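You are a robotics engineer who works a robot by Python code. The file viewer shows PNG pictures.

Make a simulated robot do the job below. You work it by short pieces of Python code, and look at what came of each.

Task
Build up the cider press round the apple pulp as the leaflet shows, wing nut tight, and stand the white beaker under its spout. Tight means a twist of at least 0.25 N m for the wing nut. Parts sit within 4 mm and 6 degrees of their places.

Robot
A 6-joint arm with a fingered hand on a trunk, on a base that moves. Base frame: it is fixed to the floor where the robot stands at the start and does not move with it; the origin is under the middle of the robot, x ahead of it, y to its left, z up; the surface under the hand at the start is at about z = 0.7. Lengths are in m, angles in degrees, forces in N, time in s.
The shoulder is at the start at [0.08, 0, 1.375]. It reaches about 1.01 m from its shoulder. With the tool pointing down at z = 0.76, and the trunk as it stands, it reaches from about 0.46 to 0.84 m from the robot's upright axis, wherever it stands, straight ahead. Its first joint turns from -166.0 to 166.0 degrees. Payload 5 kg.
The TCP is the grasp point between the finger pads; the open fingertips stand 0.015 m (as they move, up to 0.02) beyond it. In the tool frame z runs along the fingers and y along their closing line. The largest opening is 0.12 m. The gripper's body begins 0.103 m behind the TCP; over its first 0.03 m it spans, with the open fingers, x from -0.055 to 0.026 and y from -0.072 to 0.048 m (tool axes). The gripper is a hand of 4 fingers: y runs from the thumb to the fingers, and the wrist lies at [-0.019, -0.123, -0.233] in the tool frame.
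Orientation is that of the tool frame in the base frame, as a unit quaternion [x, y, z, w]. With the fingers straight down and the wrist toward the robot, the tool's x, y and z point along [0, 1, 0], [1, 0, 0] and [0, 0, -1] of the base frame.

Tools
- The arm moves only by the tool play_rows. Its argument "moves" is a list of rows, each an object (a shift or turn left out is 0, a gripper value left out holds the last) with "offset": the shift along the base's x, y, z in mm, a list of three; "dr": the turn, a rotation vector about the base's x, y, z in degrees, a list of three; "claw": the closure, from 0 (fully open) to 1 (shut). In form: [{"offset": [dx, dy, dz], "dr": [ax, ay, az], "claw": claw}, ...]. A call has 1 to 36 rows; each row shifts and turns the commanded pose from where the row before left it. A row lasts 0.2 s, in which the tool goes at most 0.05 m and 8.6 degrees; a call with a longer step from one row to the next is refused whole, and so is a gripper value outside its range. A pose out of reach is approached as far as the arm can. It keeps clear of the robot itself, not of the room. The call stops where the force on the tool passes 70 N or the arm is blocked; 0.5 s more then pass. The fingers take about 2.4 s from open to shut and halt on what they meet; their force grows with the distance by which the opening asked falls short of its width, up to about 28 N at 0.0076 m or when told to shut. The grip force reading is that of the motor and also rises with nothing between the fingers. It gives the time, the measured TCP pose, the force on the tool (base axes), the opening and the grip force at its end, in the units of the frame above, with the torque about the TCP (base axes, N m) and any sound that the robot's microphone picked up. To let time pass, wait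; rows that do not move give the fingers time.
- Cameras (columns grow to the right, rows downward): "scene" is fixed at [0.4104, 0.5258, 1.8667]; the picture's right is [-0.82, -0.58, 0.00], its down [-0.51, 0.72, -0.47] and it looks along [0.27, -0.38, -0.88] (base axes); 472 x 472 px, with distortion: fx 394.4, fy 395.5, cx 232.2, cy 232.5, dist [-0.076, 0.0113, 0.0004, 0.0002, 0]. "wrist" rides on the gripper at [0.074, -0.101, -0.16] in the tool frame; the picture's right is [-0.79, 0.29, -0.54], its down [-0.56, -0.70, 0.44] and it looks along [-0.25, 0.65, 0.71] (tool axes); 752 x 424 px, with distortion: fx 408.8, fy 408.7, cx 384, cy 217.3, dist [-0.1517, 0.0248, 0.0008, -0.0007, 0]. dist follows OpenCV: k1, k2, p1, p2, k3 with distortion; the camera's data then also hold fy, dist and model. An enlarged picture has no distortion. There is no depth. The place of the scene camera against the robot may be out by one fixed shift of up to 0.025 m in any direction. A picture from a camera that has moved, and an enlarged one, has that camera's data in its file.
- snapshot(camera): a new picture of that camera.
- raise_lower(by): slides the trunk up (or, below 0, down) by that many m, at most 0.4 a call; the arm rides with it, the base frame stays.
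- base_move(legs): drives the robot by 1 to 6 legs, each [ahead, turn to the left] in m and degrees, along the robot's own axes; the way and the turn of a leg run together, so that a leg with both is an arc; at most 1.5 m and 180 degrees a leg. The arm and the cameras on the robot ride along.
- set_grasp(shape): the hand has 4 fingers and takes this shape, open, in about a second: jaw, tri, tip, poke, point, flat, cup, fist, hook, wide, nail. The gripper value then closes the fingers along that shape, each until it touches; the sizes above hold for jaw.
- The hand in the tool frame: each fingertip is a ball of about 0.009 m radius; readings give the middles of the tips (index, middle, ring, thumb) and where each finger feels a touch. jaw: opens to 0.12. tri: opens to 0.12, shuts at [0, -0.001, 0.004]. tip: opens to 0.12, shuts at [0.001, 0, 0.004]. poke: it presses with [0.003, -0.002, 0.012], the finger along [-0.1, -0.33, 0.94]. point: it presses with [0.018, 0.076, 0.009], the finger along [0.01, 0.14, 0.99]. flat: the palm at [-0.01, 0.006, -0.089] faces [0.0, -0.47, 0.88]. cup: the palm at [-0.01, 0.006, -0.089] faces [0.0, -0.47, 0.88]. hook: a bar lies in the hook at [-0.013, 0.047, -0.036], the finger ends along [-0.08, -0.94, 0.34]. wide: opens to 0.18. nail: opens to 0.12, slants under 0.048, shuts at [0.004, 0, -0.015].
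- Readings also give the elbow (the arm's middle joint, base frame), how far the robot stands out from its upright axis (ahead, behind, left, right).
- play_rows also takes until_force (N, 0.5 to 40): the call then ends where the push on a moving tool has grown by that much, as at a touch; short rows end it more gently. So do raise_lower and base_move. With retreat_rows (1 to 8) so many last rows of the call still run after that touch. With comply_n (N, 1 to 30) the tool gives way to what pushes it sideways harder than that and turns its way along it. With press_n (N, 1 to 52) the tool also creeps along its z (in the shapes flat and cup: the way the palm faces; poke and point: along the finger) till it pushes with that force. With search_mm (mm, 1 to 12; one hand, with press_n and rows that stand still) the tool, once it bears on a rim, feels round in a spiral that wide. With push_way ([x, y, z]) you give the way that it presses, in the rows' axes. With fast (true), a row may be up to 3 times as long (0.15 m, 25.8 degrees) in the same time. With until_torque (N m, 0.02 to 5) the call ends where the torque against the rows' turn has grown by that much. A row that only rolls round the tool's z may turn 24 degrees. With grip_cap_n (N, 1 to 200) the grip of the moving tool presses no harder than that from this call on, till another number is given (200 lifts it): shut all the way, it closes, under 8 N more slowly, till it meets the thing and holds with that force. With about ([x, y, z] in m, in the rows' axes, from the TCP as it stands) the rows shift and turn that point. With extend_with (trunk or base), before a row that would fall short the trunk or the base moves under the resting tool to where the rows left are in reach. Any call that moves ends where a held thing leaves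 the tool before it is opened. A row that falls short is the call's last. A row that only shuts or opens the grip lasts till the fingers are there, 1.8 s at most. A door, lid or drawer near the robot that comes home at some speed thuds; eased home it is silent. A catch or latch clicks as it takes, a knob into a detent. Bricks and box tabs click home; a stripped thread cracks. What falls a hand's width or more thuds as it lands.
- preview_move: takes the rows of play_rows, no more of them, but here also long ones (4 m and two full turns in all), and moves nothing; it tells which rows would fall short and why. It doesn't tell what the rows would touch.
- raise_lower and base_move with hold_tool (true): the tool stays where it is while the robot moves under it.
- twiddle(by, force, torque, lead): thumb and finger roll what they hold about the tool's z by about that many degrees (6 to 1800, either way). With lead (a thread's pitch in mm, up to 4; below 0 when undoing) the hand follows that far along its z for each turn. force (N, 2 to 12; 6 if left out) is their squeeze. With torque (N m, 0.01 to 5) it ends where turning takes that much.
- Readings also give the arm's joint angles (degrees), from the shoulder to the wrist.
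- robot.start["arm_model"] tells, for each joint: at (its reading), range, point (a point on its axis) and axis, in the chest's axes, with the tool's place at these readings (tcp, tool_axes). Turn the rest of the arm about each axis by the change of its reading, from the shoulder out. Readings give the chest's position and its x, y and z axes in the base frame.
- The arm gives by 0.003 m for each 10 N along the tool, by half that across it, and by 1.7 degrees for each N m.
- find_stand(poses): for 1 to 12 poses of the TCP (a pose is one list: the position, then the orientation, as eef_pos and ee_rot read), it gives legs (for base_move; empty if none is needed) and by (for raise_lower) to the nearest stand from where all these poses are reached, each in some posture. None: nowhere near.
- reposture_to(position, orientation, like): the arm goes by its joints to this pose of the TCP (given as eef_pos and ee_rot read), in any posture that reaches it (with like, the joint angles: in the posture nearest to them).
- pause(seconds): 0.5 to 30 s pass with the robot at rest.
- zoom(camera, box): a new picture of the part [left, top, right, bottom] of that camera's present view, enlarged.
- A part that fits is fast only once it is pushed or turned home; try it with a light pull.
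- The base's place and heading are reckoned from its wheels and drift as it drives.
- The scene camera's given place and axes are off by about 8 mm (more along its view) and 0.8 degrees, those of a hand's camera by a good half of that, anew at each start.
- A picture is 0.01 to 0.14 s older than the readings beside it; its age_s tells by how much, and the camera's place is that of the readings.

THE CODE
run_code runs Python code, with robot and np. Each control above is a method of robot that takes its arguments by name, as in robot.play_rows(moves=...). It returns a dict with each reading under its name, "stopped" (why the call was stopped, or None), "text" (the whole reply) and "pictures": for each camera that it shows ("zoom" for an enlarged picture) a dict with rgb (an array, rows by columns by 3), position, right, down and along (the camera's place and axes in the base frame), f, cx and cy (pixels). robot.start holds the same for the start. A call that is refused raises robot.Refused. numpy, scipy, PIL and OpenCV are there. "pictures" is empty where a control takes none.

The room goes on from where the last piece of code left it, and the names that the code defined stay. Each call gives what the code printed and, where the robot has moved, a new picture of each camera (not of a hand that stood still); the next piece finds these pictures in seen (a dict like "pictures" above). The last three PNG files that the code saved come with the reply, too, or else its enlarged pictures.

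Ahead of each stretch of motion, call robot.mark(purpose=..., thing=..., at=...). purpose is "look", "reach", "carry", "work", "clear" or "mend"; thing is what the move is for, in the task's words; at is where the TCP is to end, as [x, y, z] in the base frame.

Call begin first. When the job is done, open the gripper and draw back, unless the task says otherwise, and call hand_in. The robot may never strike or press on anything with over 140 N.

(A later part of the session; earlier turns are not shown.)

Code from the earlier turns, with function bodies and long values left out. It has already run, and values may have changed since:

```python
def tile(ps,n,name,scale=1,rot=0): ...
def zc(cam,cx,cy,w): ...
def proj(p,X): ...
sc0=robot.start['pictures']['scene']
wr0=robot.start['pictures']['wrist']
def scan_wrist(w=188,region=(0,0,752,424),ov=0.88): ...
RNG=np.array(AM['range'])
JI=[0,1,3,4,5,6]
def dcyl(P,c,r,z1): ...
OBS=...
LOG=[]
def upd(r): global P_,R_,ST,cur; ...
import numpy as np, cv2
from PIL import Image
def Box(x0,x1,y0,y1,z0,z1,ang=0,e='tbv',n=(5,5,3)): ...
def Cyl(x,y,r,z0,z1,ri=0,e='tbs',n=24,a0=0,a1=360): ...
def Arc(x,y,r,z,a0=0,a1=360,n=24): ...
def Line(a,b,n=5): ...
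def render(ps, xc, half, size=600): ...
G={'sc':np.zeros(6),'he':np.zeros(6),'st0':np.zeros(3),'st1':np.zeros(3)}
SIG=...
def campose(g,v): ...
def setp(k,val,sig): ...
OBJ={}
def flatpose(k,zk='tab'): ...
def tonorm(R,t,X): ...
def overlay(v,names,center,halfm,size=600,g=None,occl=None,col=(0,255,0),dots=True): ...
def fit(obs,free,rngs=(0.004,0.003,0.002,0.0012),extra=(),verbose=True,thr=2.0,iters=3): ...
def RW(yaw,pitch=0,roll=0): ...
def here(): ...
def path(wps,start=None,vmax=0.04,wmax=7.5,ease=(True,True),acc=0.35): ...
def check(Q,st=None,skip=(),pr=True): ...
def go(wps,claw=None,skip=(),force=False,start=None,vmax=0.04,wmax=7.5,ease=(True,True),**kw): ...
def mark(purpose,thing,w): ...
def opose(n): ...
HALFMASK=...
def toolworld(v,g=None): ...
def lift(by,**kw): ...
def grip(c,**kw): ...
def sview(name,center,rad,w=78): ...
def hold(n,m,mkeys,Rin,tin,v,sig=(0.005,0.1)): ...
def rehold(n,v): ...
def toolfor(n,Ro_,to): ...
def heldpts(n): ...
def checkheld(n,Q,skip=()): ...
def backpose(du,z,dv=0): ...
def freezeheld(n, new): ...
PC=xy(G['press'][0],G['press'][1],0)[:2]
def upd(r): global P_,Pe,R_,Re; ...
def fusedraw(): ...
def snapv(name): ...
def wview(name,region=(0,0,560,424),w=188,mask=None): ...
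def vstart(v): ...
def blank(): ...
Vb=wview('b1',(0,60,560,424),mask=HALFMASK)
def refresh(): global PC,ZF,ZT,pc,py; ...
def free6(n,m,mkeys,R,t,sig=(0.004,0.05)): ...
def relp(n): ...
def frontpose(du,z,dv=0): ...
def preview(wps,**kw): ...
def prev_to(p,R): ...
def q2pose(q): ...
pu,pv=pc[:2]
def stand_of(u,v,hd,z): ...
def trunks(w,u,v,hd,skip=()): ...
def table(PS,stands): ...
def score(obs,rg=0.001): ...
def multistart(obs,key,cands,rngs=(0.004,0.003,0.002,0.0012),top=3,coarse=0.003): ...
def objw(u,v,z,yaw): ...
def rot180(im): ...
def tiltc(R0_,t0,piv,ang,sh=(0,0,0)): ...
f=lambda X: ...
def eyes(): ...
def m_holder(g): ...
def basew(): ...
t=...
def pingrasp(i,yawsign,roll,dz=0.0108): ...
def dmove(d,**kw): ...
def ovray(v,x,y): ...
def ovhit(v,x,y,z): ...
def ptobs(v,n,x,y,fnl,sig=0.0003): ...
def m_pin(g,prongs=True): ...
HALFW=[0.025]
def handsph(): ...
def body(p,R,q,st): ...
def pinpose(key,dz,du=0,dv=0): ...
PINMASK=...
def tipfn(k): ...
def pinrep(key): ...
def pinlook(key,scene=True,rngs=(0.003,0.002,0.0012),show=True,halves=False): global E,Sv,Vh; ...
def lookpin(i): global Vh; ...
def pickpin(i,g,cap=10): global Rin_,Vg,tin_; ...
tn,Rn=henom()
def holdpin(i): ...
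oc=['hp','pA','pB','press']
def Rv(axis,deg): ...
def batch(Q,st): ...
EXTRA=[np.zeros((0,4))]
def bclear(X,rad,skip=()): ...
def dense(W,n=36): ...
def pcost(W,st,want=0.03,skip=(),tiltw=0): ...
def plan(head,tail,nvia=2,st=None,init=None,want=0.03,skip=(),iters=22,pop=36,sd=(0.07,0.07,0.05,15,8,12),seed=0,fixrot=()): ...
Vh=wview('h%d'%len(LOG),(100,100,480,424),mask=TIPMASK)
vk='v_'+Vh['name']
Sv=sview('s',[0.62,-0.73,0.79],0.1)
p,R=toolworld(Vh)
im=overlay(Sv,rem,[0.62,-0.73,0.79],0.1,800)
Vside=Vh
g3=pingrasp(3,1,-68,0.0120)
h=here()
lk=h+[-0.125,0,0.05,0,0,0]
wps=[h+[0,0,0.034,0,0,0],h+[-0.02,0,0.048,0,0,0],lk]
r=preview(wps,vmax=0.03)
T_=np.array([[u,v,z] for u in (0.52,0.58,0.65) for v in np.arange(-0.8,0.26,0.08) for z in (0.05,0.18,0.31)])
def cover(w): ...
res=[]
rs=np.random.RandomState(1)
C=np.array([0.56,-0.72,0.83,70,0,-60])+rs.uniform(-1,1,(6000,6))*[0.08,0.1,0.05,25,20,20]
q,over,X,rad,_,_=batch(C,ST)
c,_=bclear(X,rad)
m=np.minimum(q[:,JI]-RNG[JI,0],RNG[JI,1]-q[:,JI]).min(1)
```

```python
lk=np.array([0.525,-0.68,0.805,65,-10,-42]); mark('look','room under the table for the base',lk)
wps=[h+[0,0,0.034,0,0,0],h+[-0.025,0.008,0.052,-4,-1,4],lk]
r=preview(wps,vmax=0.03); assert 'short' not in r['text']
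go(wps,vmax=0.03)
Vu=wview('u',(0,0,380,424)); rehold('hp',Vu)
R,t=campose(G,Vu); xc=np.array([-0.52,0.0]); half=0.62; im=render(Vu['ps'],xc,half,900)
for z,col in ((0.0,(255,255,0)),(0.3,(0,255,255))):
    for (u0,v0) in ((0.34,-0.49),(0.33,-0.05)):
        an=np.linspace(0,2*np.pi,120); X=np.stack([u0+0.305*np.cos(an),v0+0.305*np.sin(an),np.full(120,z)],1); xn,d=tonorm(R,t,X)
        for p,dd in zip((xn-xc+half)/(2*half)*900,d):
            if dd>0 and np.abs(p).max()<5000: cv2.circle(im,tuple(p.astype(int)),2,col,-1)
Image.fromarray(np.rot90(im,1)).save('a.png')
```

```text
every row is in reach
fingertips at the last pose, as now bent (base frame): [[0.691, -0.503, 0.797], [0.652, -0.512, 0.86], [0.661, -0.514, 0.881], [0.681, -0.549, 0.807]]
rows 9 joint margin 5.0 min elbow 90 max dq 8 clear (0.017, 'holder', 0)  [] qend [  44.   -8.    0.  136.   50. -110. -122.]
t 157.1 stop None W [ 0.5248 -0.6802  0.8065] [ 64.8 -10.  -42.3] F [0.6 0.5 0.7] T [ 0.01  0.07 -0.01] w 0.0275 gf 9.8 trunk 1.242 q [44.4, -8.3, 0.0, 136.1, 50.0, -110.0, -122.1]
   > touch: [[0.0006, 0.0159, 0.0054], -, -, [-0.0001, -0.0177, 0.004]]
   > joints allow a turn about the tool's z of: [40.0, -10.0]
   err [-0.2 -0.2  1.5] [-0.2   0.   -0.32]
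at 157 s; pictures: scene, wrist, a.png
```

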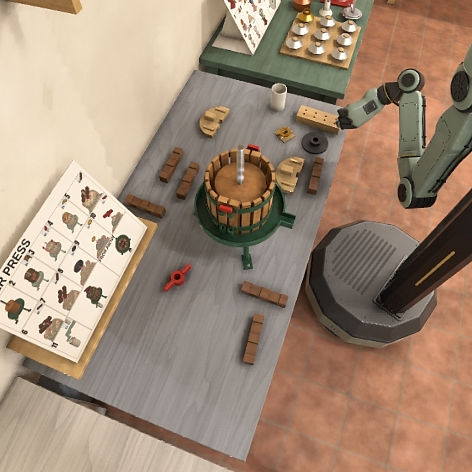

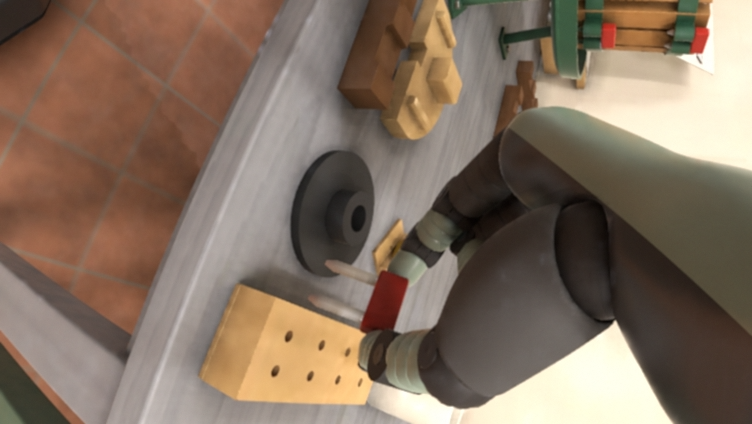

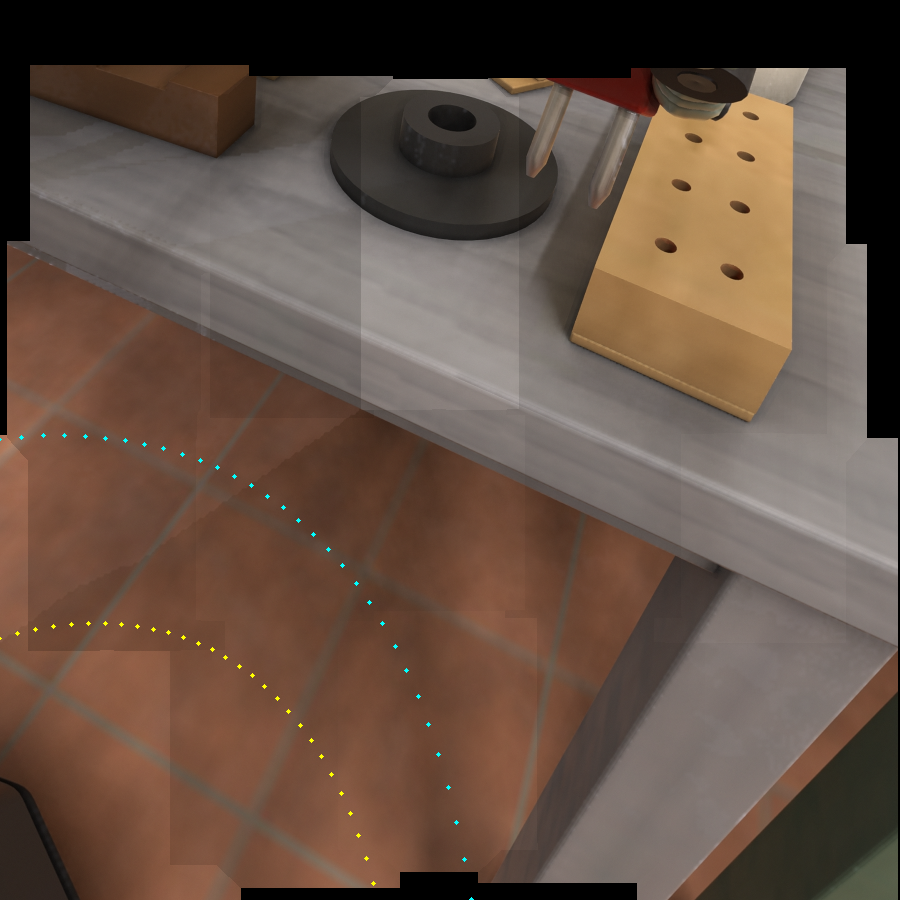

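```python
Vu['ps']=Vu['ps']+scan_wrist(188,(330,0,560,290)); Vu['last']=(xc,half,900)
for (x,y) in ((720,575),(530,885),(895,645),(668,898)):
    t,r,_=ovray(Vu,899-y,x); print([np.round(t+r*(u-t[0])/r[0],3) for u in (0.49,0.51,0.53)])
h=here(); Lp=pinpose('Llo',0.037); Lq=Lp+[-0.002,0.03,0.003,0,0,0]; print(Lp)
P2=plan([h],[Lq+[-0.01,0.025,0.015,0,0,0],Lq],3,init=[[0.72,-0.55,0.95,45,0,-55],[0.64,-0.27,1.07,20,8,-62],[0.67,-0.04,0.99,12,2,-66]],iters=40,want=0.035)
r=preview(P2)
```

```text
[array([ 0.49 , -0.759,  0.67 ]), array([ 0.51 , -0.768,  0.642]), array([ 0.53 , -0.777,  0.614])]
[array([ 0.49 , -0.762,  0.404]), array([ 0.51 , -0.771,  0.341]), array([ 0.53 , -0.78 ,  0.278])]
[array([ 0.49 , -0.806,  0.675]), array([ 0.51 , -0.821,  0.648]), array([ 0.53 , -0.835,  0.62 ])]
[array([ 0.49 , -0.807,  0.466]), array([ 0.51 , -0.822,  0.412]), array([ 0.53 , -0.837,  0.357])]
[  0.739   -0.0858   0.9165   1.7615  -0.0792 -67.8747]
cost 52.9 over 0.006 margin 4.6 q6max -98 clear mm [ 29  68 106 142 125 108  92  88  80  47  48  39  49  86  87  53  35  33] upL
[[  0.779  -0.455   1.039  45.811  -9.514 -57.267]
 [  0.675  -0.175   1.168  21.157   3.431 -62.716]
 [  0.699  -0.035   1.081  14.319   2.171 -65.945]]
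every row is in reach
fingertips at the last pose, as now bent (base frame): [[0.756, 0.136, 0.915], [0.713, 0.19, 0.955], [0.712, 0.189, 0.978], [0.71, 0.123, 0.917]]
at 157 s; pictures: scene, wrist, 869_zoom.png, 870_zoom.png, 871_zoom.png
```

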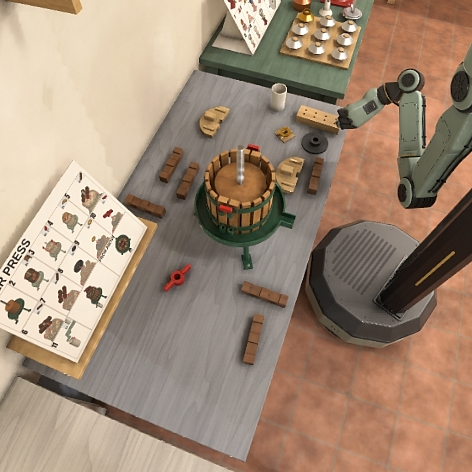

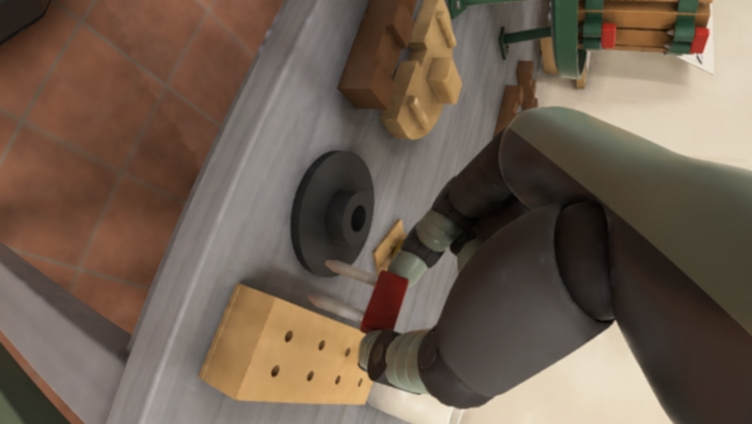

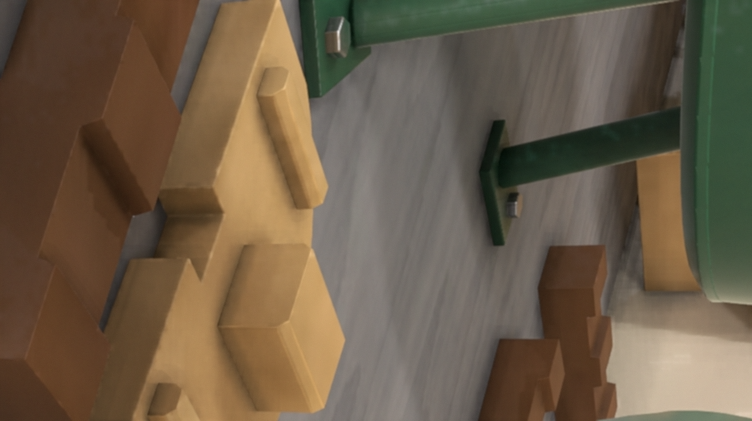

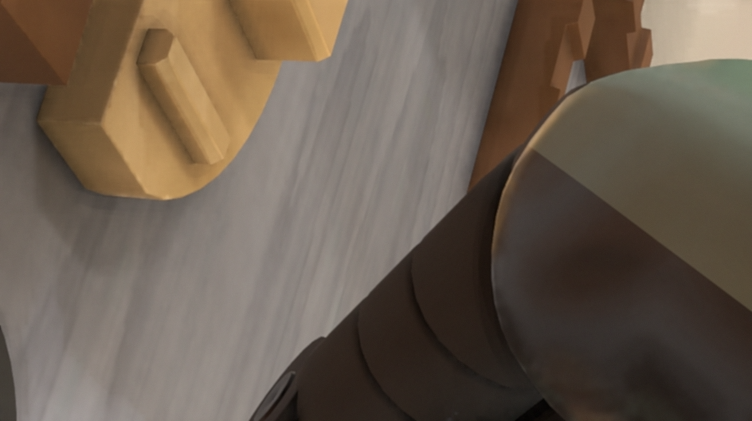

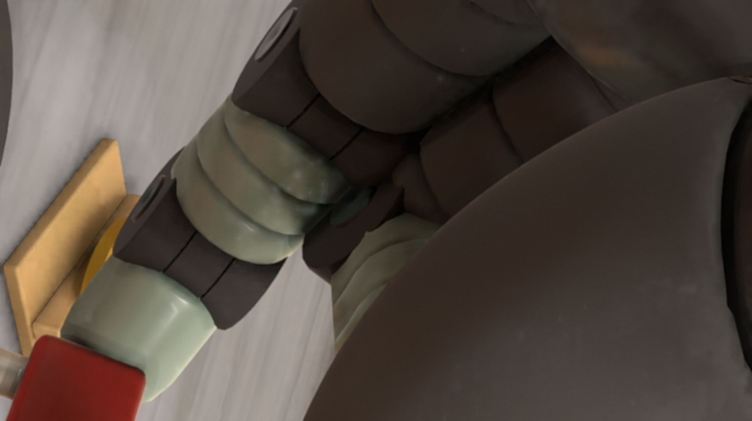

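```python
Lq=Lp+[-0.002,0.014,0.002,0,0,0]
P2=plan([h],[Lp+[-0.018,0.028,0.04,3,0,0],Lq],3,init=P2[:3],iters=30,want=0.035,sd=(0.03,0.03,0.03,8,5,6))
s,Q=path(P2); assert checkheld('hp',Q)>0.008; assert check(Q)[1]>0.012
r=preview(P2); assert 'short' not in r['text']
mark('carry','fourth pin',pinpose('Llo',0))
go(P2)
Vh=wview('h%d'%len(LOG),(200,200,480,424),w=125,mask=PINMASK); rehold('hp',Vh); Sv=sview('s',opose('hp')[1],0.05)
vk='v_'+Vh['name']; SIG[vk]=np.r_[[0.001]*3,[0.002]*3]
fit([(Vh,n,oc) for n in oc],[vk,'hp'],rngs=(0.0025,0.002,0.0012),verbose=2); pinrep('Llo')
tile([overlay(Vh,oc,opose('hp')[1]+[0,0,-0.02],0.05,700),overlay(Sv,oc,opose('hp')[1]+[0,0,-0.015],0.04,700)],2,'a.png')
```

```text
cost 56.3 over 0.000 margin 5.1 q6max -94 clear mm [ 29  61  94 127 115  99 102 120  87  66  55  65  82  90  55  43  53   3] upL
[[  0.837  -0.468   1.023  41.747  -6.216 -49.697]
 [  0.888  -0.201   1.199  25.013   8.022 -55.881]
 [  0.707  -0.012   0.972  12.587  -0.308 -64.044]]
held {'table': (0.0775, 0), 'tray': (0.0426, 32), 'pulp': (0.0426, 32), 'basket': (0.0206, 32), 'upL': (0.0058, 31), 'holder': (0.0482, 0), 'low': (0.0425, 0)}
Traceback (most recent call last):
  File "code88", line 4, in <module>
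    s,Q=path(P2); assert checkheld('hp',Q)>0.008; assert check(Q)[1]>0.012
                         ^^^^^^^^^^^^^^^^^^^^^^^
AssertionError
at 157 s; pictures: none, as the robot has not moved
```

```python
P2=[np.array(a) for a in ([0.775,-0.455,1.04,45,-8,-56],[0.675,-0.175,1.165,21,3,-62],[0.685,-0.045,1.07,13,2,-66])]+[Lp+[-0.03,0.04,0.05,5,0,0],Lp+[-0.008,0.026,0.008,1,0,0],Lq]
s,Q=path(P2); checkheld('hp',Q); check(Q); q,over,X,rad,_,_=batch(Q,ST); c,nm=bclear(X,rad); print(np.round(c*1e3),np.round(q[:,3]),np.round(q[:,5]),np.round(q[:,1]))
r=preview(P2)
```

```text
held {'table': (0.0786, 0), 'tray': (0.0426, 29), 'spindle': (0.0471, 18), 'pulp': (0.0426, 29), 'basket': (0.0206, 29), 'upL': (0.0134, 28), 'holder': (0.0494, 0), 'low': (0.0436, 0)}
rows 30 joint margin 4.7 min elbow 42 max dq 10 clear (0.014, 'upL', 29)  [] qend [ -79.   53.    0.   43.  -73. -108.   13.]
[ 35.  49.  68.  88. 108. 129. 141. 127. 116. 104.  95.  90.  93.  78.  55.  48.  46.  52.  38.  43.  58.  81.  99.  75.  45.  27.  21.  16.   7.  12.] [137. 138. 140. 141. 142. 142. 142. 142. 141. 141. 140. 139. 139. 138. 137. 136. 133. 128. 123. 115. 106.  97.  89.  79.  72.  66.  58.  48.  42.  43.] [-109. -107. -104. -102. -100. -100. -100. -100. -101. -102. -104. -106. -108. -110. -110. -110. -110. -109. -108. -108. -108. -108. -109. -109. -110. -110.
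 -110. -109. -108. -108.] [-8. -7. -5. -3.  0.  3.  7. 10. 14. 18. 21. 25. 28. 30. 33. 35. 38. 40. 42. 45. 47. 48. 50. 51. 51. 50. 51. 53. 54. 53.]
every row is in reach
fingertips at the last pose, as now bent (base frame): [[0.76, 0.121, 0.914], [0.718, 0.174, 0.954], [0.716, 0.173, 0.977], [0.714, 0.108, 0.915]]
at 157 s; pictures: scene, wrist
```

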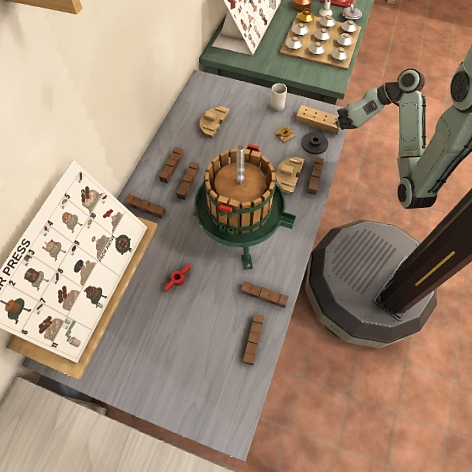

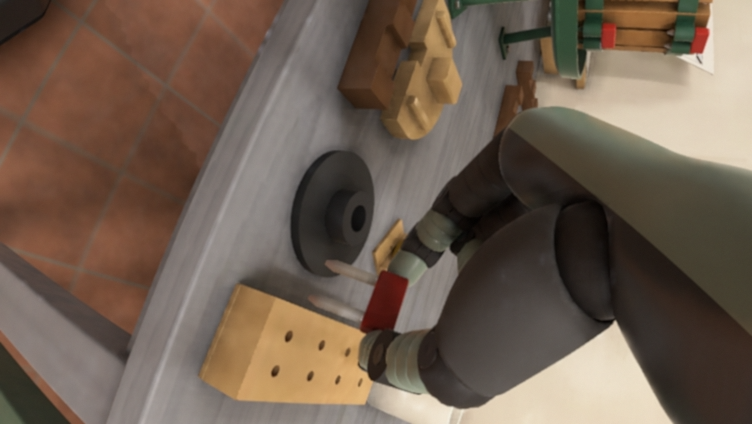

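```python
mark('carry','fourth pin',pinpose('Llo',0))
go(P2)
Vh=wview('h%d'%len(LOG),(200,200,480,424),w=125,mask=PINMASK); rehold('hp',Vh); Sv=sview('s',opose('hp')[1],0.05)
vk='v_'+Vh['name']; SIG[vk]=np.r_[[0.0015]*3,[0.002]*3]
fit([(Vh,n,oc) for n in oc],[vk,'hp'],rngs=(0.003,0.002,0.0012),verbose=2); pinrep('Llo')
tile([overlay(Vh,oc,opose('hp')[1]+[0,0,-0.02],0.05,700),overlay(Sv,oc,opose('hp')[1]+[0,0,-0.015],0.04,700)],2,'a.png')
```

```text
rows 30 joint margin 4.7 min elbow 42 max dq 10 clear (0.014, 'upL', 29)  [] qend [ -79.   53.    0.   43.  -73. -108.   13.]
t 163.4 stop None W [ 0.7376 -0.0727  0.9175] [  1.9  -0.  -68. ] F [-0.4  0.5 -0.5] T [ 0.01  0.01 -0.01] w 0.0276 gf 10.0 trunk 1.242 q [-78.7, 52.8, 0.0, 43.1, -73.6, -108.0, 12.9]
   > touch: [[0.0013, 0.0174, 0.0041], -, -, [-0.0001, -0.0176, 0.0044]]
   > joints allow a turn about the tool's z of: [20.0, -80.0]
   err [ 0.6 -0.9 -1.1] [ 0.15  0.06 -0.17]
h61/hp:64/64,0.15 h61/pA:49/50,0.24 h61/pB:60/92,0.22 h61/press:19/136,0.36
   v_h61 [-0.001   0.0008 -0.0001  0.0004 -0.0003 -0.0004] +- [0.5 0.6 0.4 1.7 1.6 1.8]
   hp [-0.0001 -0.0002 -0.0002 -0.0199  0.0121 -0.0145] +- [ 0.4  0.6  0.8 27.7 29.3 16.4]
pin [3.6  0.26 0.55] [ 0.7359 -0.075   0.9035] tips-holes mm [-3.5 14.7  8. ] [-2.2 14.2  8.2]
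at 163 s; pictures: scene, wrist, a.png
```

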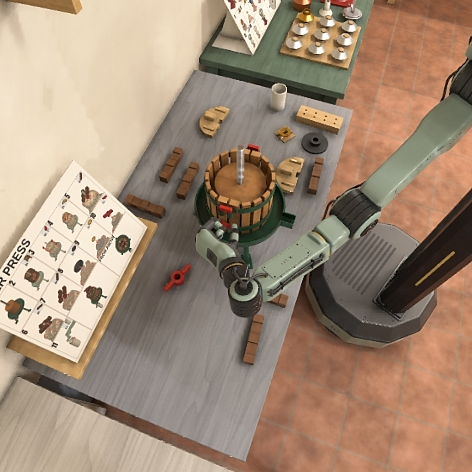

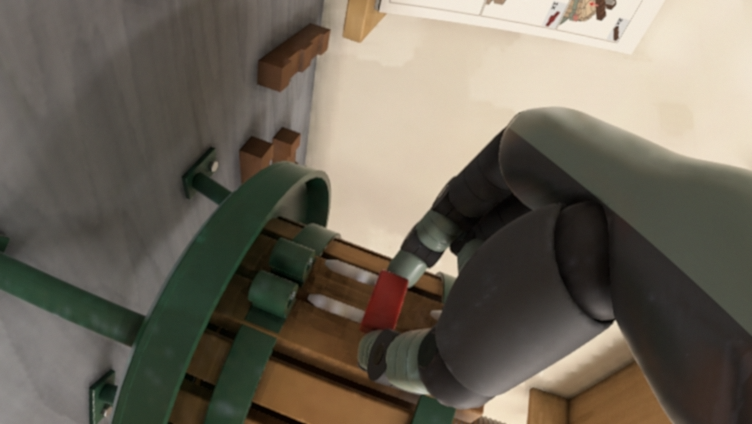

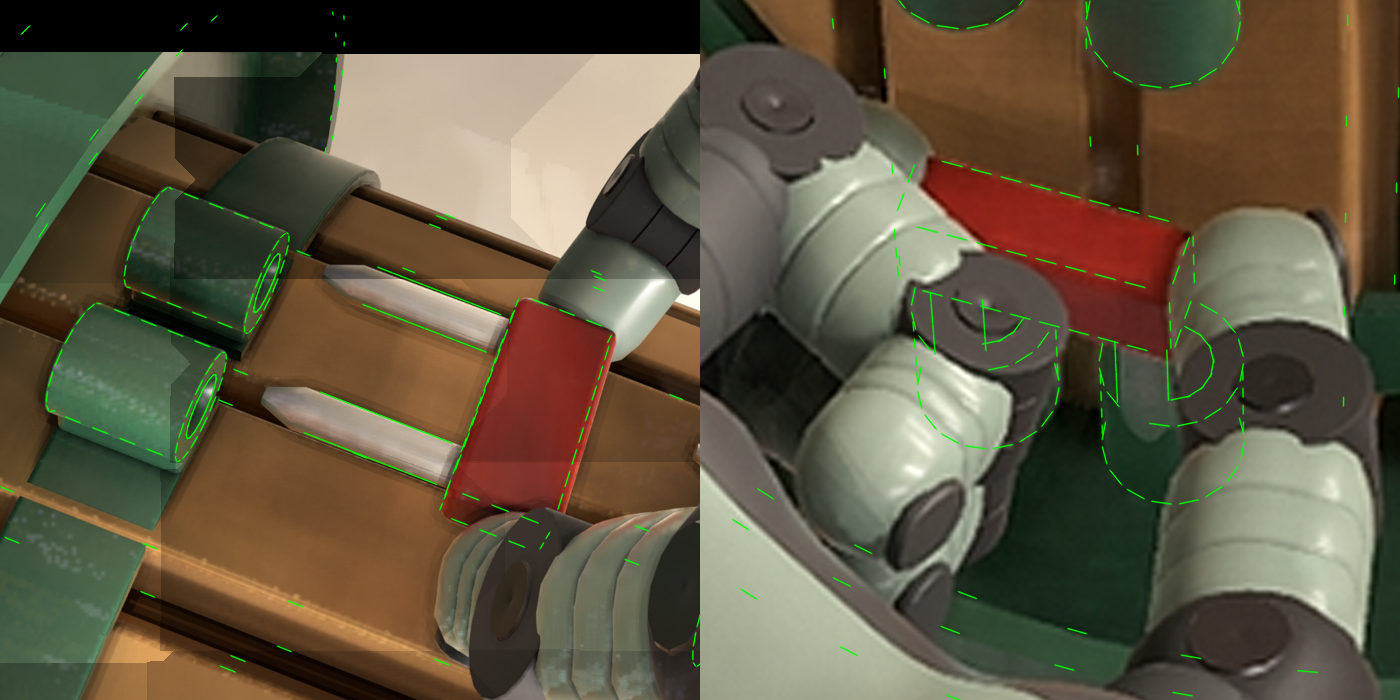

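```python
fit([(Vh,n,oc) for n in oc]+[(Sv,'hp',oc)],[vk,'hp'],rngs=(0.0012,0.001),verbose=False); pinrep('Llo')
mark('work','fourth pin',pinpose('Llo',0))
go([pinpose('Llo',0.036,0,0.004),pinpose('Llo',0.033),pinpose('Llo',0.026),pinpose('Llo',-0.003)],start=vstart(Vh),vmax=0.006,wmax=2,ease=(False,False),until_force=6,force=True)
print(cur['fingertips']); SIG['hp']=np.r_[[0.0015]*3,[0.04]*3]; pinlook('Llo',scene=False)
```

```text
pin [2.59 0.92 0.15] [ 0.7358 -0.075   0.9035] tips-holes mm [-3.9 14.3  7.9] [-2.6 14.2  8.3]
rows 9 joint margin 6.9 min elbow 40 max dq 2 clear (0.007, 'upL', 1)  [] qend [ -78.   51.    0.   40.  -73. -106.   19.]
t 166.4 stop stopped in row 9: the force on the tool changed by as much as was asked; the commanded pose now lies on the row's line, as far along as the tool got W [ 0.7402 -0.0862  0.8783] [  1.5   1.2 -68.1] F [-0.5 -0.6  2.1] T [-0.02 -0.03 -0.03] w 0.0276 gf 10.0 trunk 1.242 q [-78.0, 50.9, 0.0, 40.0, -73.0, -106.1, 18.5]
   > touch: [[0.0007, 0.017, 0.0047], -, -, [-0.0009, -0.0173, 0.0034]]
   > joints allow a turn about the tool's z of: [10.0, -80.0]
   > stopped in row 9: the force on the tool changed by as much as was asked; the commanded pose now lies on the row's line, as far along as the tool got
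   err [ 1.1 -0.1  1.8] [0.1  0.27 0.08]
[[0.0013, 0.0222, 0.0055], [-0.0125, -0.003, -0.0682], [-0.0338, -0.0043, -0.0771], [-0.0003, -0.0253, 0.0026]]
h62/hp:32/32,0.22 h62/pA:42/45,0.18 h62/pB:52/108,0.14 h62/press:19/122,0.62
   hp [-0.0008 -0.0003 -0.0008 -0.0011  0.0022 -0.0167] +- [ 0.5  0.9  1.2 34.1 29.6 20.1]
   v_h62 [-0.0008  0.0002  0.0001 -0.0001 -0.0011 -0.0005] +- [0.5 0.7 0.3 1.8 1.7 1.8]
pin [ 2.24 -0.45 -0.1 ] [ 0.7388 -0.089   0.8657] tips-holes mm [ -0.3   0.1 -29.7] [  1.    0.1 -29.8]
at 166 s; pictures: scene, wrist, a.png
```

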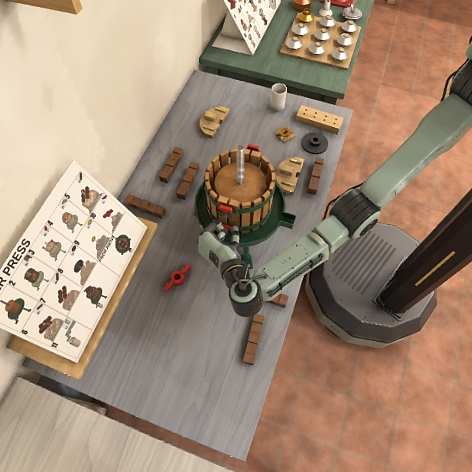

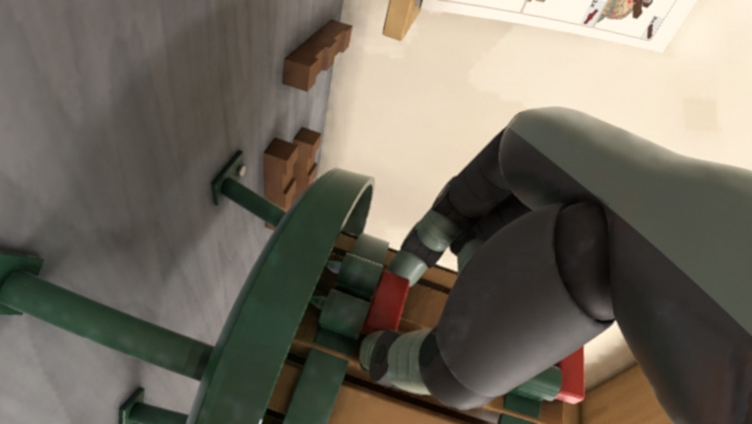

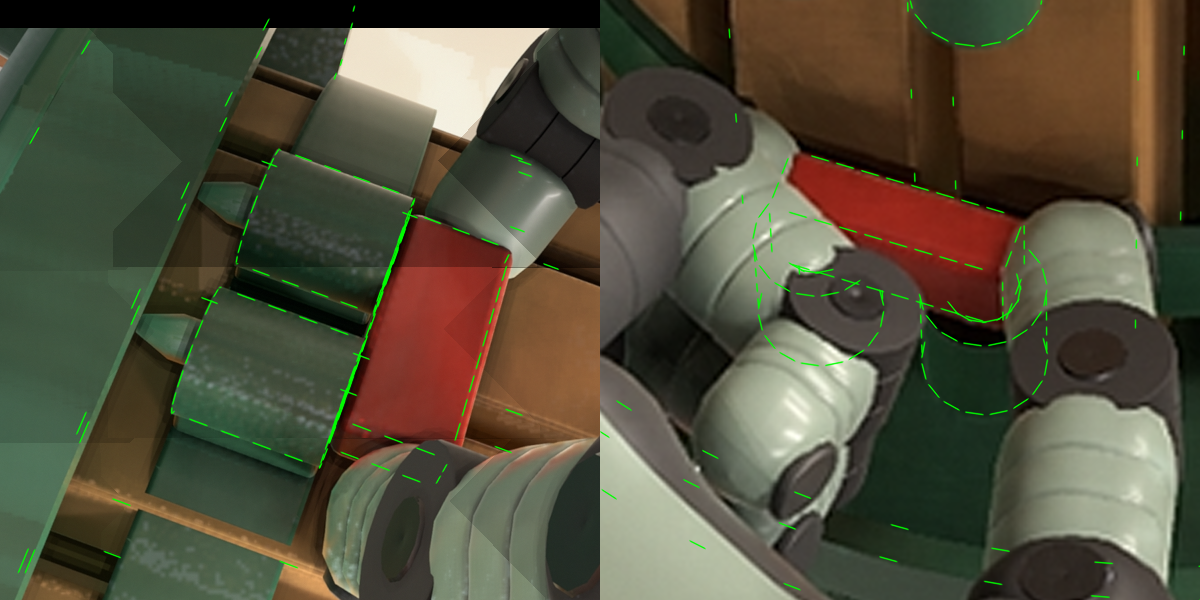

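```python
h=here(); mark('clear','fourth pin',h[:3]+[-0.02,0.03,0.04])
grip(0.62); EXTRA[0]=np.zeros((0,4))
setp('bdd',[0.082,0.075,0.018,0.011,0.011,0.027,0.067,0.012,0.020,0.052,0.004,0.006,0.05,0.006],0.003)
def m_board(g):
    R,yf,t,nw,nd,k0,k1,kw,kh,ry,rw,r0,r1,rh=g['bdd']; a=np.degrees(np.arcsin(min(yf/R,0.999))); xf=R*np.cos(np.radians(a))
    L=[Cyl(0,0,R,0,t,e='tb',n=24,a0=-a,a1=a),Box(0,nd,nw,yf,0,t,e=''),Box(0,nd,-yf,-nw,0,t,e=''),Box(nd,xf,-yf,yf,0,t,e='')]
    L[0]=Arc(0,0,R,t,-a,a,24); L+=[Arc(0,0,R,0,-a,a,24)]+[Box(xf,R*np.cos(np.radians(b)),-R*np.sin(np.radians(b)),R*np.sin(np.radians(b)),0,t,e='') for b in (10,20,30,40,50,58)]
    for s in (1,-1):
        for z in (0,t): L+=[Line([0,s*nw,z],[0,s*yf,z],7),Line([0,s*yf,z],[xf,s*yf,z],4),Line([0,s*nw,z],[nd,s*nw,z],2)]
        L+=[Line([0,s*yf,0],[0,s*yf,t],3),Line([0,s*nw,0],[0,s*nw,t],3),Box(r0,r1,s*(ry-rw),s*(ry+rw),t,t+rh,e='b',n=(5,1,0))]
    L+=[Line([nd,-nw,t],[nd,nw,t],3),Box(k0,k1,-kw,kw,t,t+kh-0.002,e='bv',n=(5,3,3)),Box(k0,k1,-kw+0.002,kw-0.002,t,t+kh,e='t',n=(5,3,0))]
    return L
setp('H1',[0.604,-0.448,0.0],[.02,.02,.2]); setp('H2',[0.958,-0.582,-0.04],[.02,.02,.2])
for n in ('H1','H2'): OBJ[n]=dict(m=m_board,pose=flatpose(n),keys=['bdd',n,'tab'])
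SH=dict(name='sh',scene=True,raw=sc0,ps=[zc('scene',x,y,78) for x,y in ((290,172),(212,121),(300,140),(280,97),(180,278))])
for n in ('H1','H2'): multistart([(SH,n)],n,[[a,b,0] for a in (-.006,-.003,0,.003,.006) for b in (-.012,-.008,-.004,0,.004,.008,.012)],top=2)
fit([(SH,'H1'),(SH,'H2'),(Vu,'H1',['H1','B3']),(Vb,'H2',['H2','B'])],['H1','H2','bdd'],rngs=(0.003,0.002,0.0015,0.001))
tile([overlay(SH,['H1'],[0.64,-0.45,0.72],0.09,600),overlay(SH,['H2'],[0.99,-0.58,0.72],0.09,600),overlay(Vu,['H1','B3'],[0.63,-0.46,0.72],0.07,600)],3,'a.png')
```

```text
t 168.1 stop None W [ 0.7402 -0.0858  0.8769] [  1.5   1.1 -68.1] F [ 0.2 -1.2 -0.7] T [0.02 0.   0.  ] w 0.0436 gf 0.0 trunk 1.242 q [-78.0, 50.8, 0.0, 40.0, -72.9, -106.1, 18.5]
   > mean force: [0.09, -0.02, 0.7]
   > joints allow a turn about the tool's z of: [10.0, -80.0]
  start [0.003 0.    0.   ] -> [ 0.6073 -0.4488  0.0131] 65.0
  start [0.003 0.004 0.   ] -> [ 0.6073 -0.4486  0.0131] 64.9
  start [ 0.    -0.004  0.   ] -> [ 0.9568 -0.5848 -0.0805] 68.9
  start [-0.003 -0.004  0.   ] -> [ 0.9568 -0.5848 -0.0803] 68.9
sh/H1:124/141,0.27 sh/H2:124/137,0.15 u/H1:110/119,0.21 b1/H2:111/113,0.19
   H1 [ 0.6076 -0.4494  0.0108] +- [0.1 0.1 2.9]
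   H2 [ 0.9573 -0.5858 -0.0818] +- [0.1 0.1 2.6]
   bdd [0.0819 0.0756 0.0174 0.0114 0.01   0.0251 0.0647 0.0138 0.0213 0.0522 0.0037 0.0049 0.05   0.006 ] +- [0.1 0.2 0.1 0.2 0.3 0.3 0.3 0.2 0.2 0.3 0.3 0.7 3.  3. ]
at 168 s; pictures: scene, wrist, a.png
```

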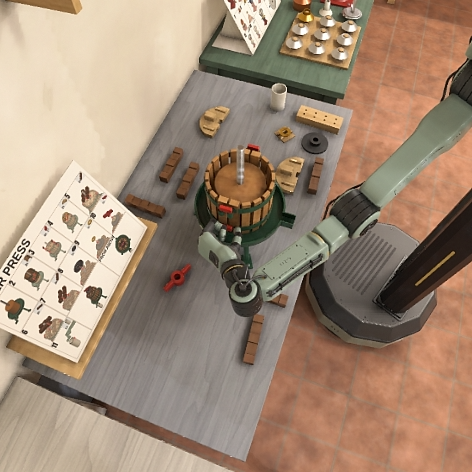

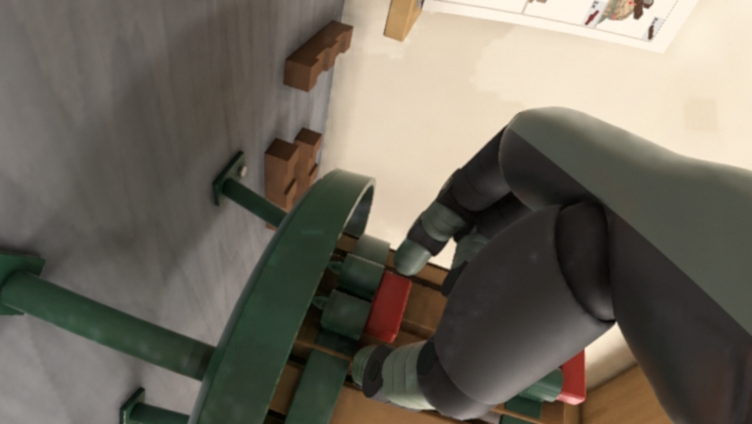

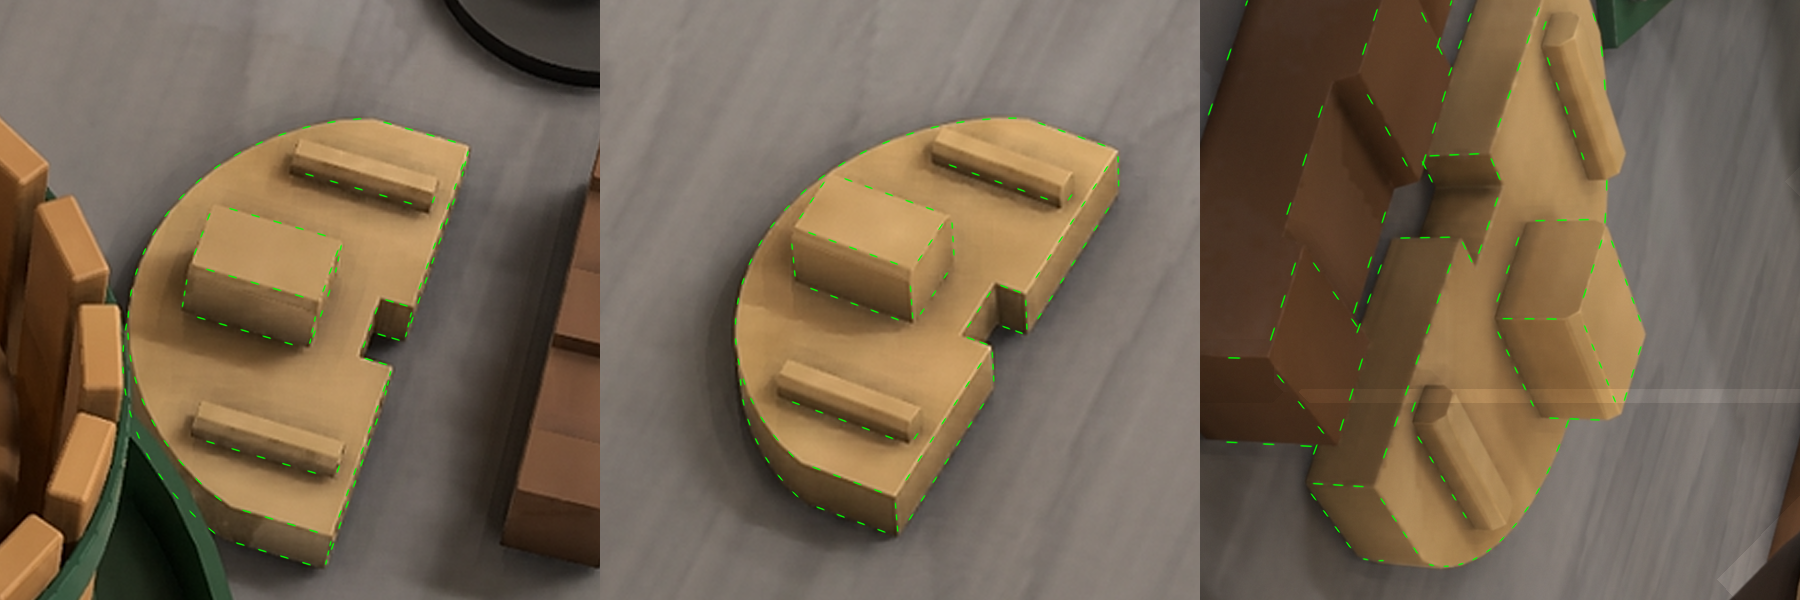

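```python
def boardgrasp(n,yawsign,roll,x=0.043,hz=0.0150):
    R,t=opose(n); a=np.degrees(G[n][2])+90*yawsign
    return np.r_[t+R@[x,0,G['bdd'][2]+hz]-RW(a,0,roll)@[0,0,0.004],a,0,roll]
ZP=ZT+0.25; ZB=ZP+0.0178
OBS.pop('low'); OBS['tray']=lambda P:dcyl(P,PC,0.139,0.841)
gH1=boardgrasp('H1',1,6); gH2=boardgrasp('H2',-1,-15,0.05); HALFW[0]=0.024
OBS['basket']=lambda P:np.where(np.hypot(P[:,0]-PC[0],P[:,1]-PC[1])<0.07,P[:,2]-0.968,dcyl(P,PC,0.097,0.98))
PS={'H1':gH1,'H1pl':[pu+.044,pv,ZB+.019,90,0,6],'H1up':[pu+.06,pv,ZB+.07,90,0,6],'H2':gH2,'H2up':gH2+[0,0,.05,0,0,0],'H2pl':[pu-.051,pv,ZB+.019,90,0,-15],'H2plup':[pu-.065,pv,ZB+.07,90,0,-15],
'B5':[1.05,-0.338,0.725,90,0,-28],'B4':[0.966,-0.295,0.725,92,0,8],'B2':[0.581,0.006,0.725,0,0,6],'B2-':[0.581,0.006,0.725,0,0,-25],'B1':[0.567,0.144,0.725,96,0,6],'B1-':[0.567,0.144,0.725,96,0,-25],'B3':[0.549,-0.47,0.725,94,0,6],
'L1left':[pu,pv+.03,0.995,0,0,-28],'L1l up':[pu,pv+.05,1.05,0,0,-28],'L1right':[pu,pv-.03,0.995,0,0,8],'L1r up':[pu,pv-.05,1.05,0,0,8],'L2front':[pu-.03,pv,1.015,90,0,-25],'L2f up':[pu-.05,pv,1.06,90,0,-25],'L2back':[pu+.03,pv,1.015,90,0,6],'L2b up':[pu+.05,pv,1.06,90,0,6]}
table(PS,[basew(),(.26,-.43,0),(.29,-.43,0),(.32,-.43,0),(.29,-.47,-20),(.31,-.455,-10)])
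```

```text
np.float64(0.  0.26,-0.43,0   0.29,-0.43,0   0.32,-0.43,0   0.29,-0.47,-2  0.31,-0.455,-
H1        .......#####.  ........#####  ........#####  ........#####  .......######  ........#####
H1pl      .......######  .........####  .........####  ..........###  ........#####  .........####
H1up      ........#####  ..........###  ...........##  ...........##  .........####  ..........###
H2        .............  ###..........  ..###........  ...####......  ..###........  ...###.......
H2up      .............  ..##.........  ...###.......  ....####.....  ....##.......  ....###......
H2pl      .............  .............  .............  .............  .............  .............
H2plup    ........#####  .........####  .........####  .........###.  ........#####  .........####
B5        ###..........  ########.....  #########....  .#########...  ########.....  #########....
B4        .............  .####........  ..#####......  ..######.....  ######.......  ..#####......
B2        ############.  ..###########  ..###########  ..###########  .###########.  ..###########
B2-       ..#######....  .....#####...  .....######..  ......#####..  ....#####....  .....#####...
B1        ########.....  ...#######...  ....#######..  ....#######..  ...######....  ....######...
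B1-       ##########...  .###########.  .###########.  ..##########.  .#########...  .##########..
B3        ........#####  .........####  .........####  ..........###  ...........##  ...........##
L1left    .............  .............  .............  .............  .............  .............
L1l up    ........#####  ..........###  ...........##  ...........##  ...........##  ...........##
L1right   ......#######  .......######  .......######  ........####.  .......######  .......######
L1r up    .......######  ........#####  .........####  ..........##.  .........####  .........####
L2front   .............  .............  .............  .............  .............  .............
L2f up    .......######  ........#####  .........####  ..........#..  ........#####  .........####
L2back    ........#####  ..........###  ..........###  ..........###  .........####  ..........###
L2b up    .........####  ...........##  ...........##  ...........##  ..........###  ...........##
at 168 s; pictures: none, as the robot has not moved
```

```python
def detail(w,st=None,n=2):
    q,over,X,rad,_,_=batch([w],st or ST); L=[]
    for k,f in OBS.items():
        d=f(X[0])-rad; i=d.argmin(); L.append((round(d[i]*1e3,1).item(),k,int(i)-20))
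    return sorted(L)[:n]
st3=stand_of(.29,-.44,0,1.5)
for r in (-15,-18,-21,-25): print(r,detail([pu-.051,pv,ZB+.019,90,0,r],st3))
print(detail(PS['H1pl'],ST[:3]+(1.48,)))
TR3=1.48; h=here(); hr=np.array([0.715,-0.045,0.925,3,0,-62])
s,Q=path([h+[-0.002,0.02,0.006,0,0,1],hr]); check(Q)
hs=hr+[0,0,TR3-ST[3],0,0,0]; preH=gH1+[0,-0.005,0.055,0,0,0]
P1=plan([hs],[preH+[0,-0.01,0.05,-3,0,0],preH],2,st=ST[:3]+(TR3,),iters=30,init=[[0.66,-0.15,1.15,20,0,-35],[0.62,-0.38,1.02,60,0,-10]])
```

```text
-15 [(2.9, 'spindle', 5), (6.3, 'basket', 13)]
-18 [(5.7, 'spindle', 5), (6.4, 'basket', 13)]
-21 [(6.5, 'basket', 13), (8.5, 'spindle', 5)]
-25 [(6.6, 'basket', 13), (12.4, 'spindle', 5)]
[(6.2, 'basket', 13), (22.5, 'spindle', 12)]
rows 4 joint margin 5.2 min elbow 34 max dq 9 clear (0.02, 'upL', 0)  [] qend [ -81.   53.    0.   48.  -70. -110.   14.]
cost 30.8 over 0.000 margin 5.2 q6max -99 clear mm [140 114  87  63  45  37  40  54  50  49  43  38  34  46  68  93  96  82] upR
[[  0.785  -0.195   1.134  30.654 -10.923 -35.633]
 [  0.723  -0.416   0.961  69.147  -8.808  -6.329]]
at 168 s; pictures: none, as the robot has not moved
```

```python
go([h+[-0.002,0.02,0.006,0,0,1],hr],vmax=0.03,ease=(True,False))
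mark('reach','first half board',gH1)
lift(TR3-ST[3])
upd(robot.set_grasp(shape='tri'))
HALFW[0]=0.05
P1=plan([here()],[preH+[0,-0.01,0.05,-3,0,0],preH],2,iters=30,want=0.055,init=[[0.70,-0.2,1.17,25,0,-35],[0.66,-0.42,1.0,65,0,-8]])
r=preview(P1); assert 'short' not in r['text']
go(P1,claw=lambda s:0.58*min(1,s*2))
HALFW[0]=0.034
def look(obs,free=(),region=(0,100,560,424),mask=None,scene=None,rngs=(0.003,0.002,0.0012),occl=None,w=188):
    global Vh,Sv,vk
    Vh=wview('h%d'%len(LOG),region,w,mask=mask or HALFMASK); vk='v_'+Vh['name']; SIG[vk]=np.r_[[0.0012]*3,[0.002]*3]; occl=occl or list(obs)
    O=[(Vh,n,occl) for n in obs]
    if scene is not None:
        Sv=sview('s',*scene); O+=[(Sv,n,occl) for n in obs if n in free]
    return fit(O,[vk]+list(free),rngs=rngs,verbose=2)
look(['H1','press'],region=(0,0,560,424),occl=['H1','press','pA','pB'])
tile([overlay(Vh,['H1','press'],[0.65,-0.42,0.73],0.1,700)],1,'a.png')
```

```text
rows 4 joint margin 5.2 min elbow 32 max dq 10 clear (0.016, 'upL', 0)  [] qend [ -81.   53.    0.   48.  -70. -110.   14.]
t 169.4 stop None W [ 0.7151 -0.045   0.9261] [  3.    0.1 -61.7] F [-0.4 -0.1 -1.2] T [-0.01  0.    0.  ] w 0.0436 gf 0.0 trunk 1.242 q [-81.1, 52.5, 0.0, 49.0, -70.3, -109.9, 13.4]
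   > joints allow a turn about the tool's z of: [20.0, -50.0]
   err [0.1 0.  1.1] [-0.02  0.06  0.31]
t 172.8 stop None W [ 0.7157 -0.0456  1.1626] [  2.9   0.  -61.9] F [ 0.2 -0.8 -0.2] T [ 0.    0.   -0.01] w 0.0436 gf 0.0 trunk 1.479 q [-81.0, 52.6, 0.0, 48.5, -70.3, -109.8, 13.6]
cost 31.7 over 0.000 margin 5.1 q6max -100 clear mm [144 110  77  58  56  63  82  92  84  86  67  57  59  69  73  84  78  71] spindle
[[  0.804  -0.206   1.152  23.218 -10.073 -39.342]
 [  0.705  -0.462   0.924  74.105  -8.625  -3.284]]
every row is in reach
fingertips at the last pose, as now bent (base frame): [[0.721, -0.211, 0.789], [0.744, -0.21, 0.786], [0.79, -0.27, 0.854], [0.767, -0.339, 0.789]]
rows 20 joint margin 6.0 min elbow 54 max dq 10 clear (0.058, 'upR', 12)  [] qend [  -5.   14.    0.   71.   34. -100. -103.]
t 178.2 stop None W [ 0.6506 -0.4527  0.7921] [90.8  0.   6.1] F [-0.6  0.1 -0.8] T [-0.01  0.   -0.01] w 0.0494 gf 0.0 trunk 1.479 q [-5.5, 13.8, 0.0, 70.6, 34.4, -99.7, -102.6]
   > joints allow a turn about the tool's z of: [220.0, -80.0]
   err [-0.4  1.3  0.4] [0.2  0.04 0.11]
h67/H1:98/117,0.14 h67/press:24/106,0.12
   v_h67 [-0.0003  0.0001 -0.0005 -0.0004  0.0001  0.0006] +- [0.5 0.4 0.5 1.6 1.6 1.3]
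at 178 s; pictures: scene, wrist, a.png
```

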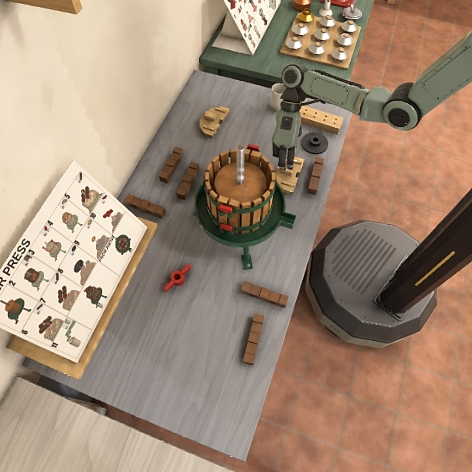

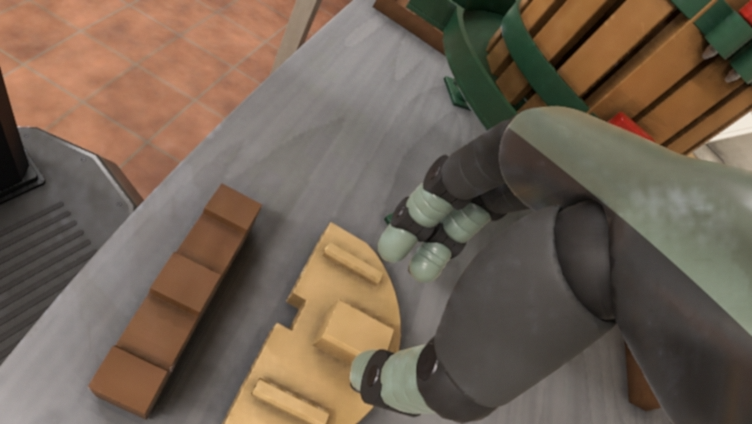

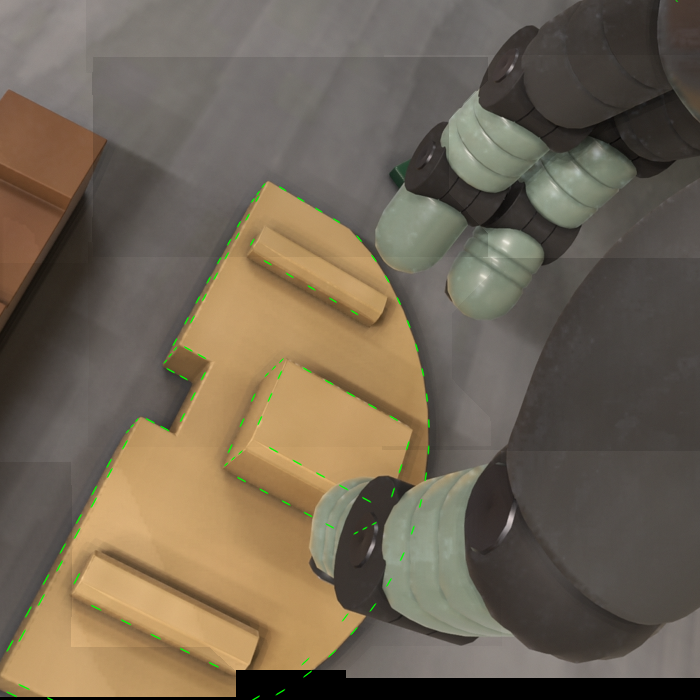

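```python
def holdobj(n,src,m,keys,sig=(0.002,0.06)):
    Vg=snapv('g'); G['v_g']=G['v_'+Vh['name']].copy(); pg,Rg=toolworld(Vg); G.pop('v_g'); Rp,tp=opose(src); print('in hand',Rg.T@(tp-pg))
    hold(n,m,keys,Rg.T@Rp,Rg.T@(tp-pg),Vg,sig=sig)
gH1=boardgrasp('H1',1,6,0.042,0.0142)
go([gH1+[0,0,0.02,0,0,0],gH1],start=vstart(Vh),vmax=0.025,claw=0.6)
grip(1.0,grip_cap_n=18); print(cur['fingertips']); holdobj('hH','H1',m_board,['bdd']); blank()
```

```text
rows 5 joint margin 16.4 min elbow 57 max dq 4 clear (0.042, 'table', 4)  [] qend [  -6.   16.    0.   57.   34.  -90. -108.]
t 179.4 stop None W [ 0.6505 -0.4503  0.7365] [90.7  0.1  6. ] F [ 0.3  0.3 -0.2] T [-0.    0.03 -0.02] w 0.0483 gf 0.0 trunk 1.479 q [-5.8, 16.5, 0.0, 56.9, 34.0, -90.3, -108.5]
   > joints allow a turn about the tool's z of: [240.0, -50.0]
   err [ 0.4 -1.4  0.5] [ 0.1   0.11 -0.01]
t 180.9 stop None W [ 0.6501 -0.45    0.7362] [90.7  0.1  6. ] F [ 0.1 -0.9 -0.2] T [ 0.04 -0.    0.  ] w 0.0222 gf 17.8 trunk 1.479 q [-5.8, 16.4, 0.0, 57.0, 34.0, -90.3, -108.5]
   > mean force: [-0.25, 0.13, 0.13]
   > touch: [[0.0116, 0.0128, 0.0046], [-0.0106, 0.0115, 0.0047], -, [-0.0004, -0.0153, 0.0032]]
   > joints allow a turn about the tool's z of: [240.0, -50.0]
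[[0.0109, 0.02, 0.0052], [-0.0115, 0.0186, 0.0047], [-0.0327, -0.0076, -0.0677], [-0.0006, -0.0233, 0.0027]]
in hand [0.0382 0.0011 0.0394]
at 181 s; pictures: scene, wrist, z.png
```

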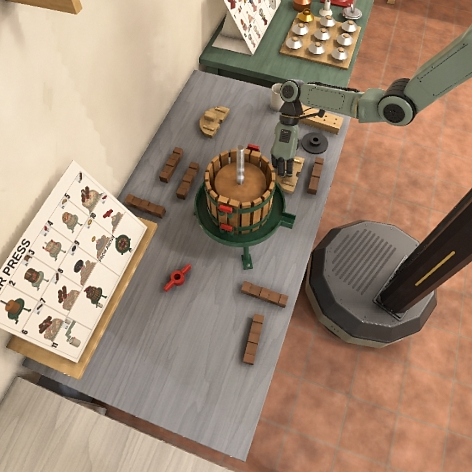

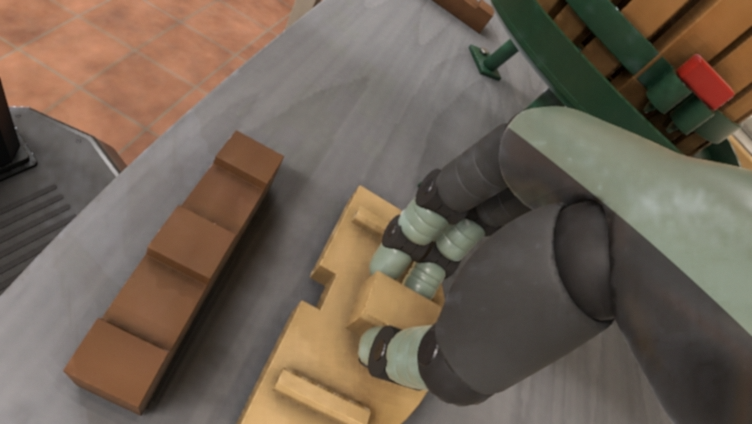

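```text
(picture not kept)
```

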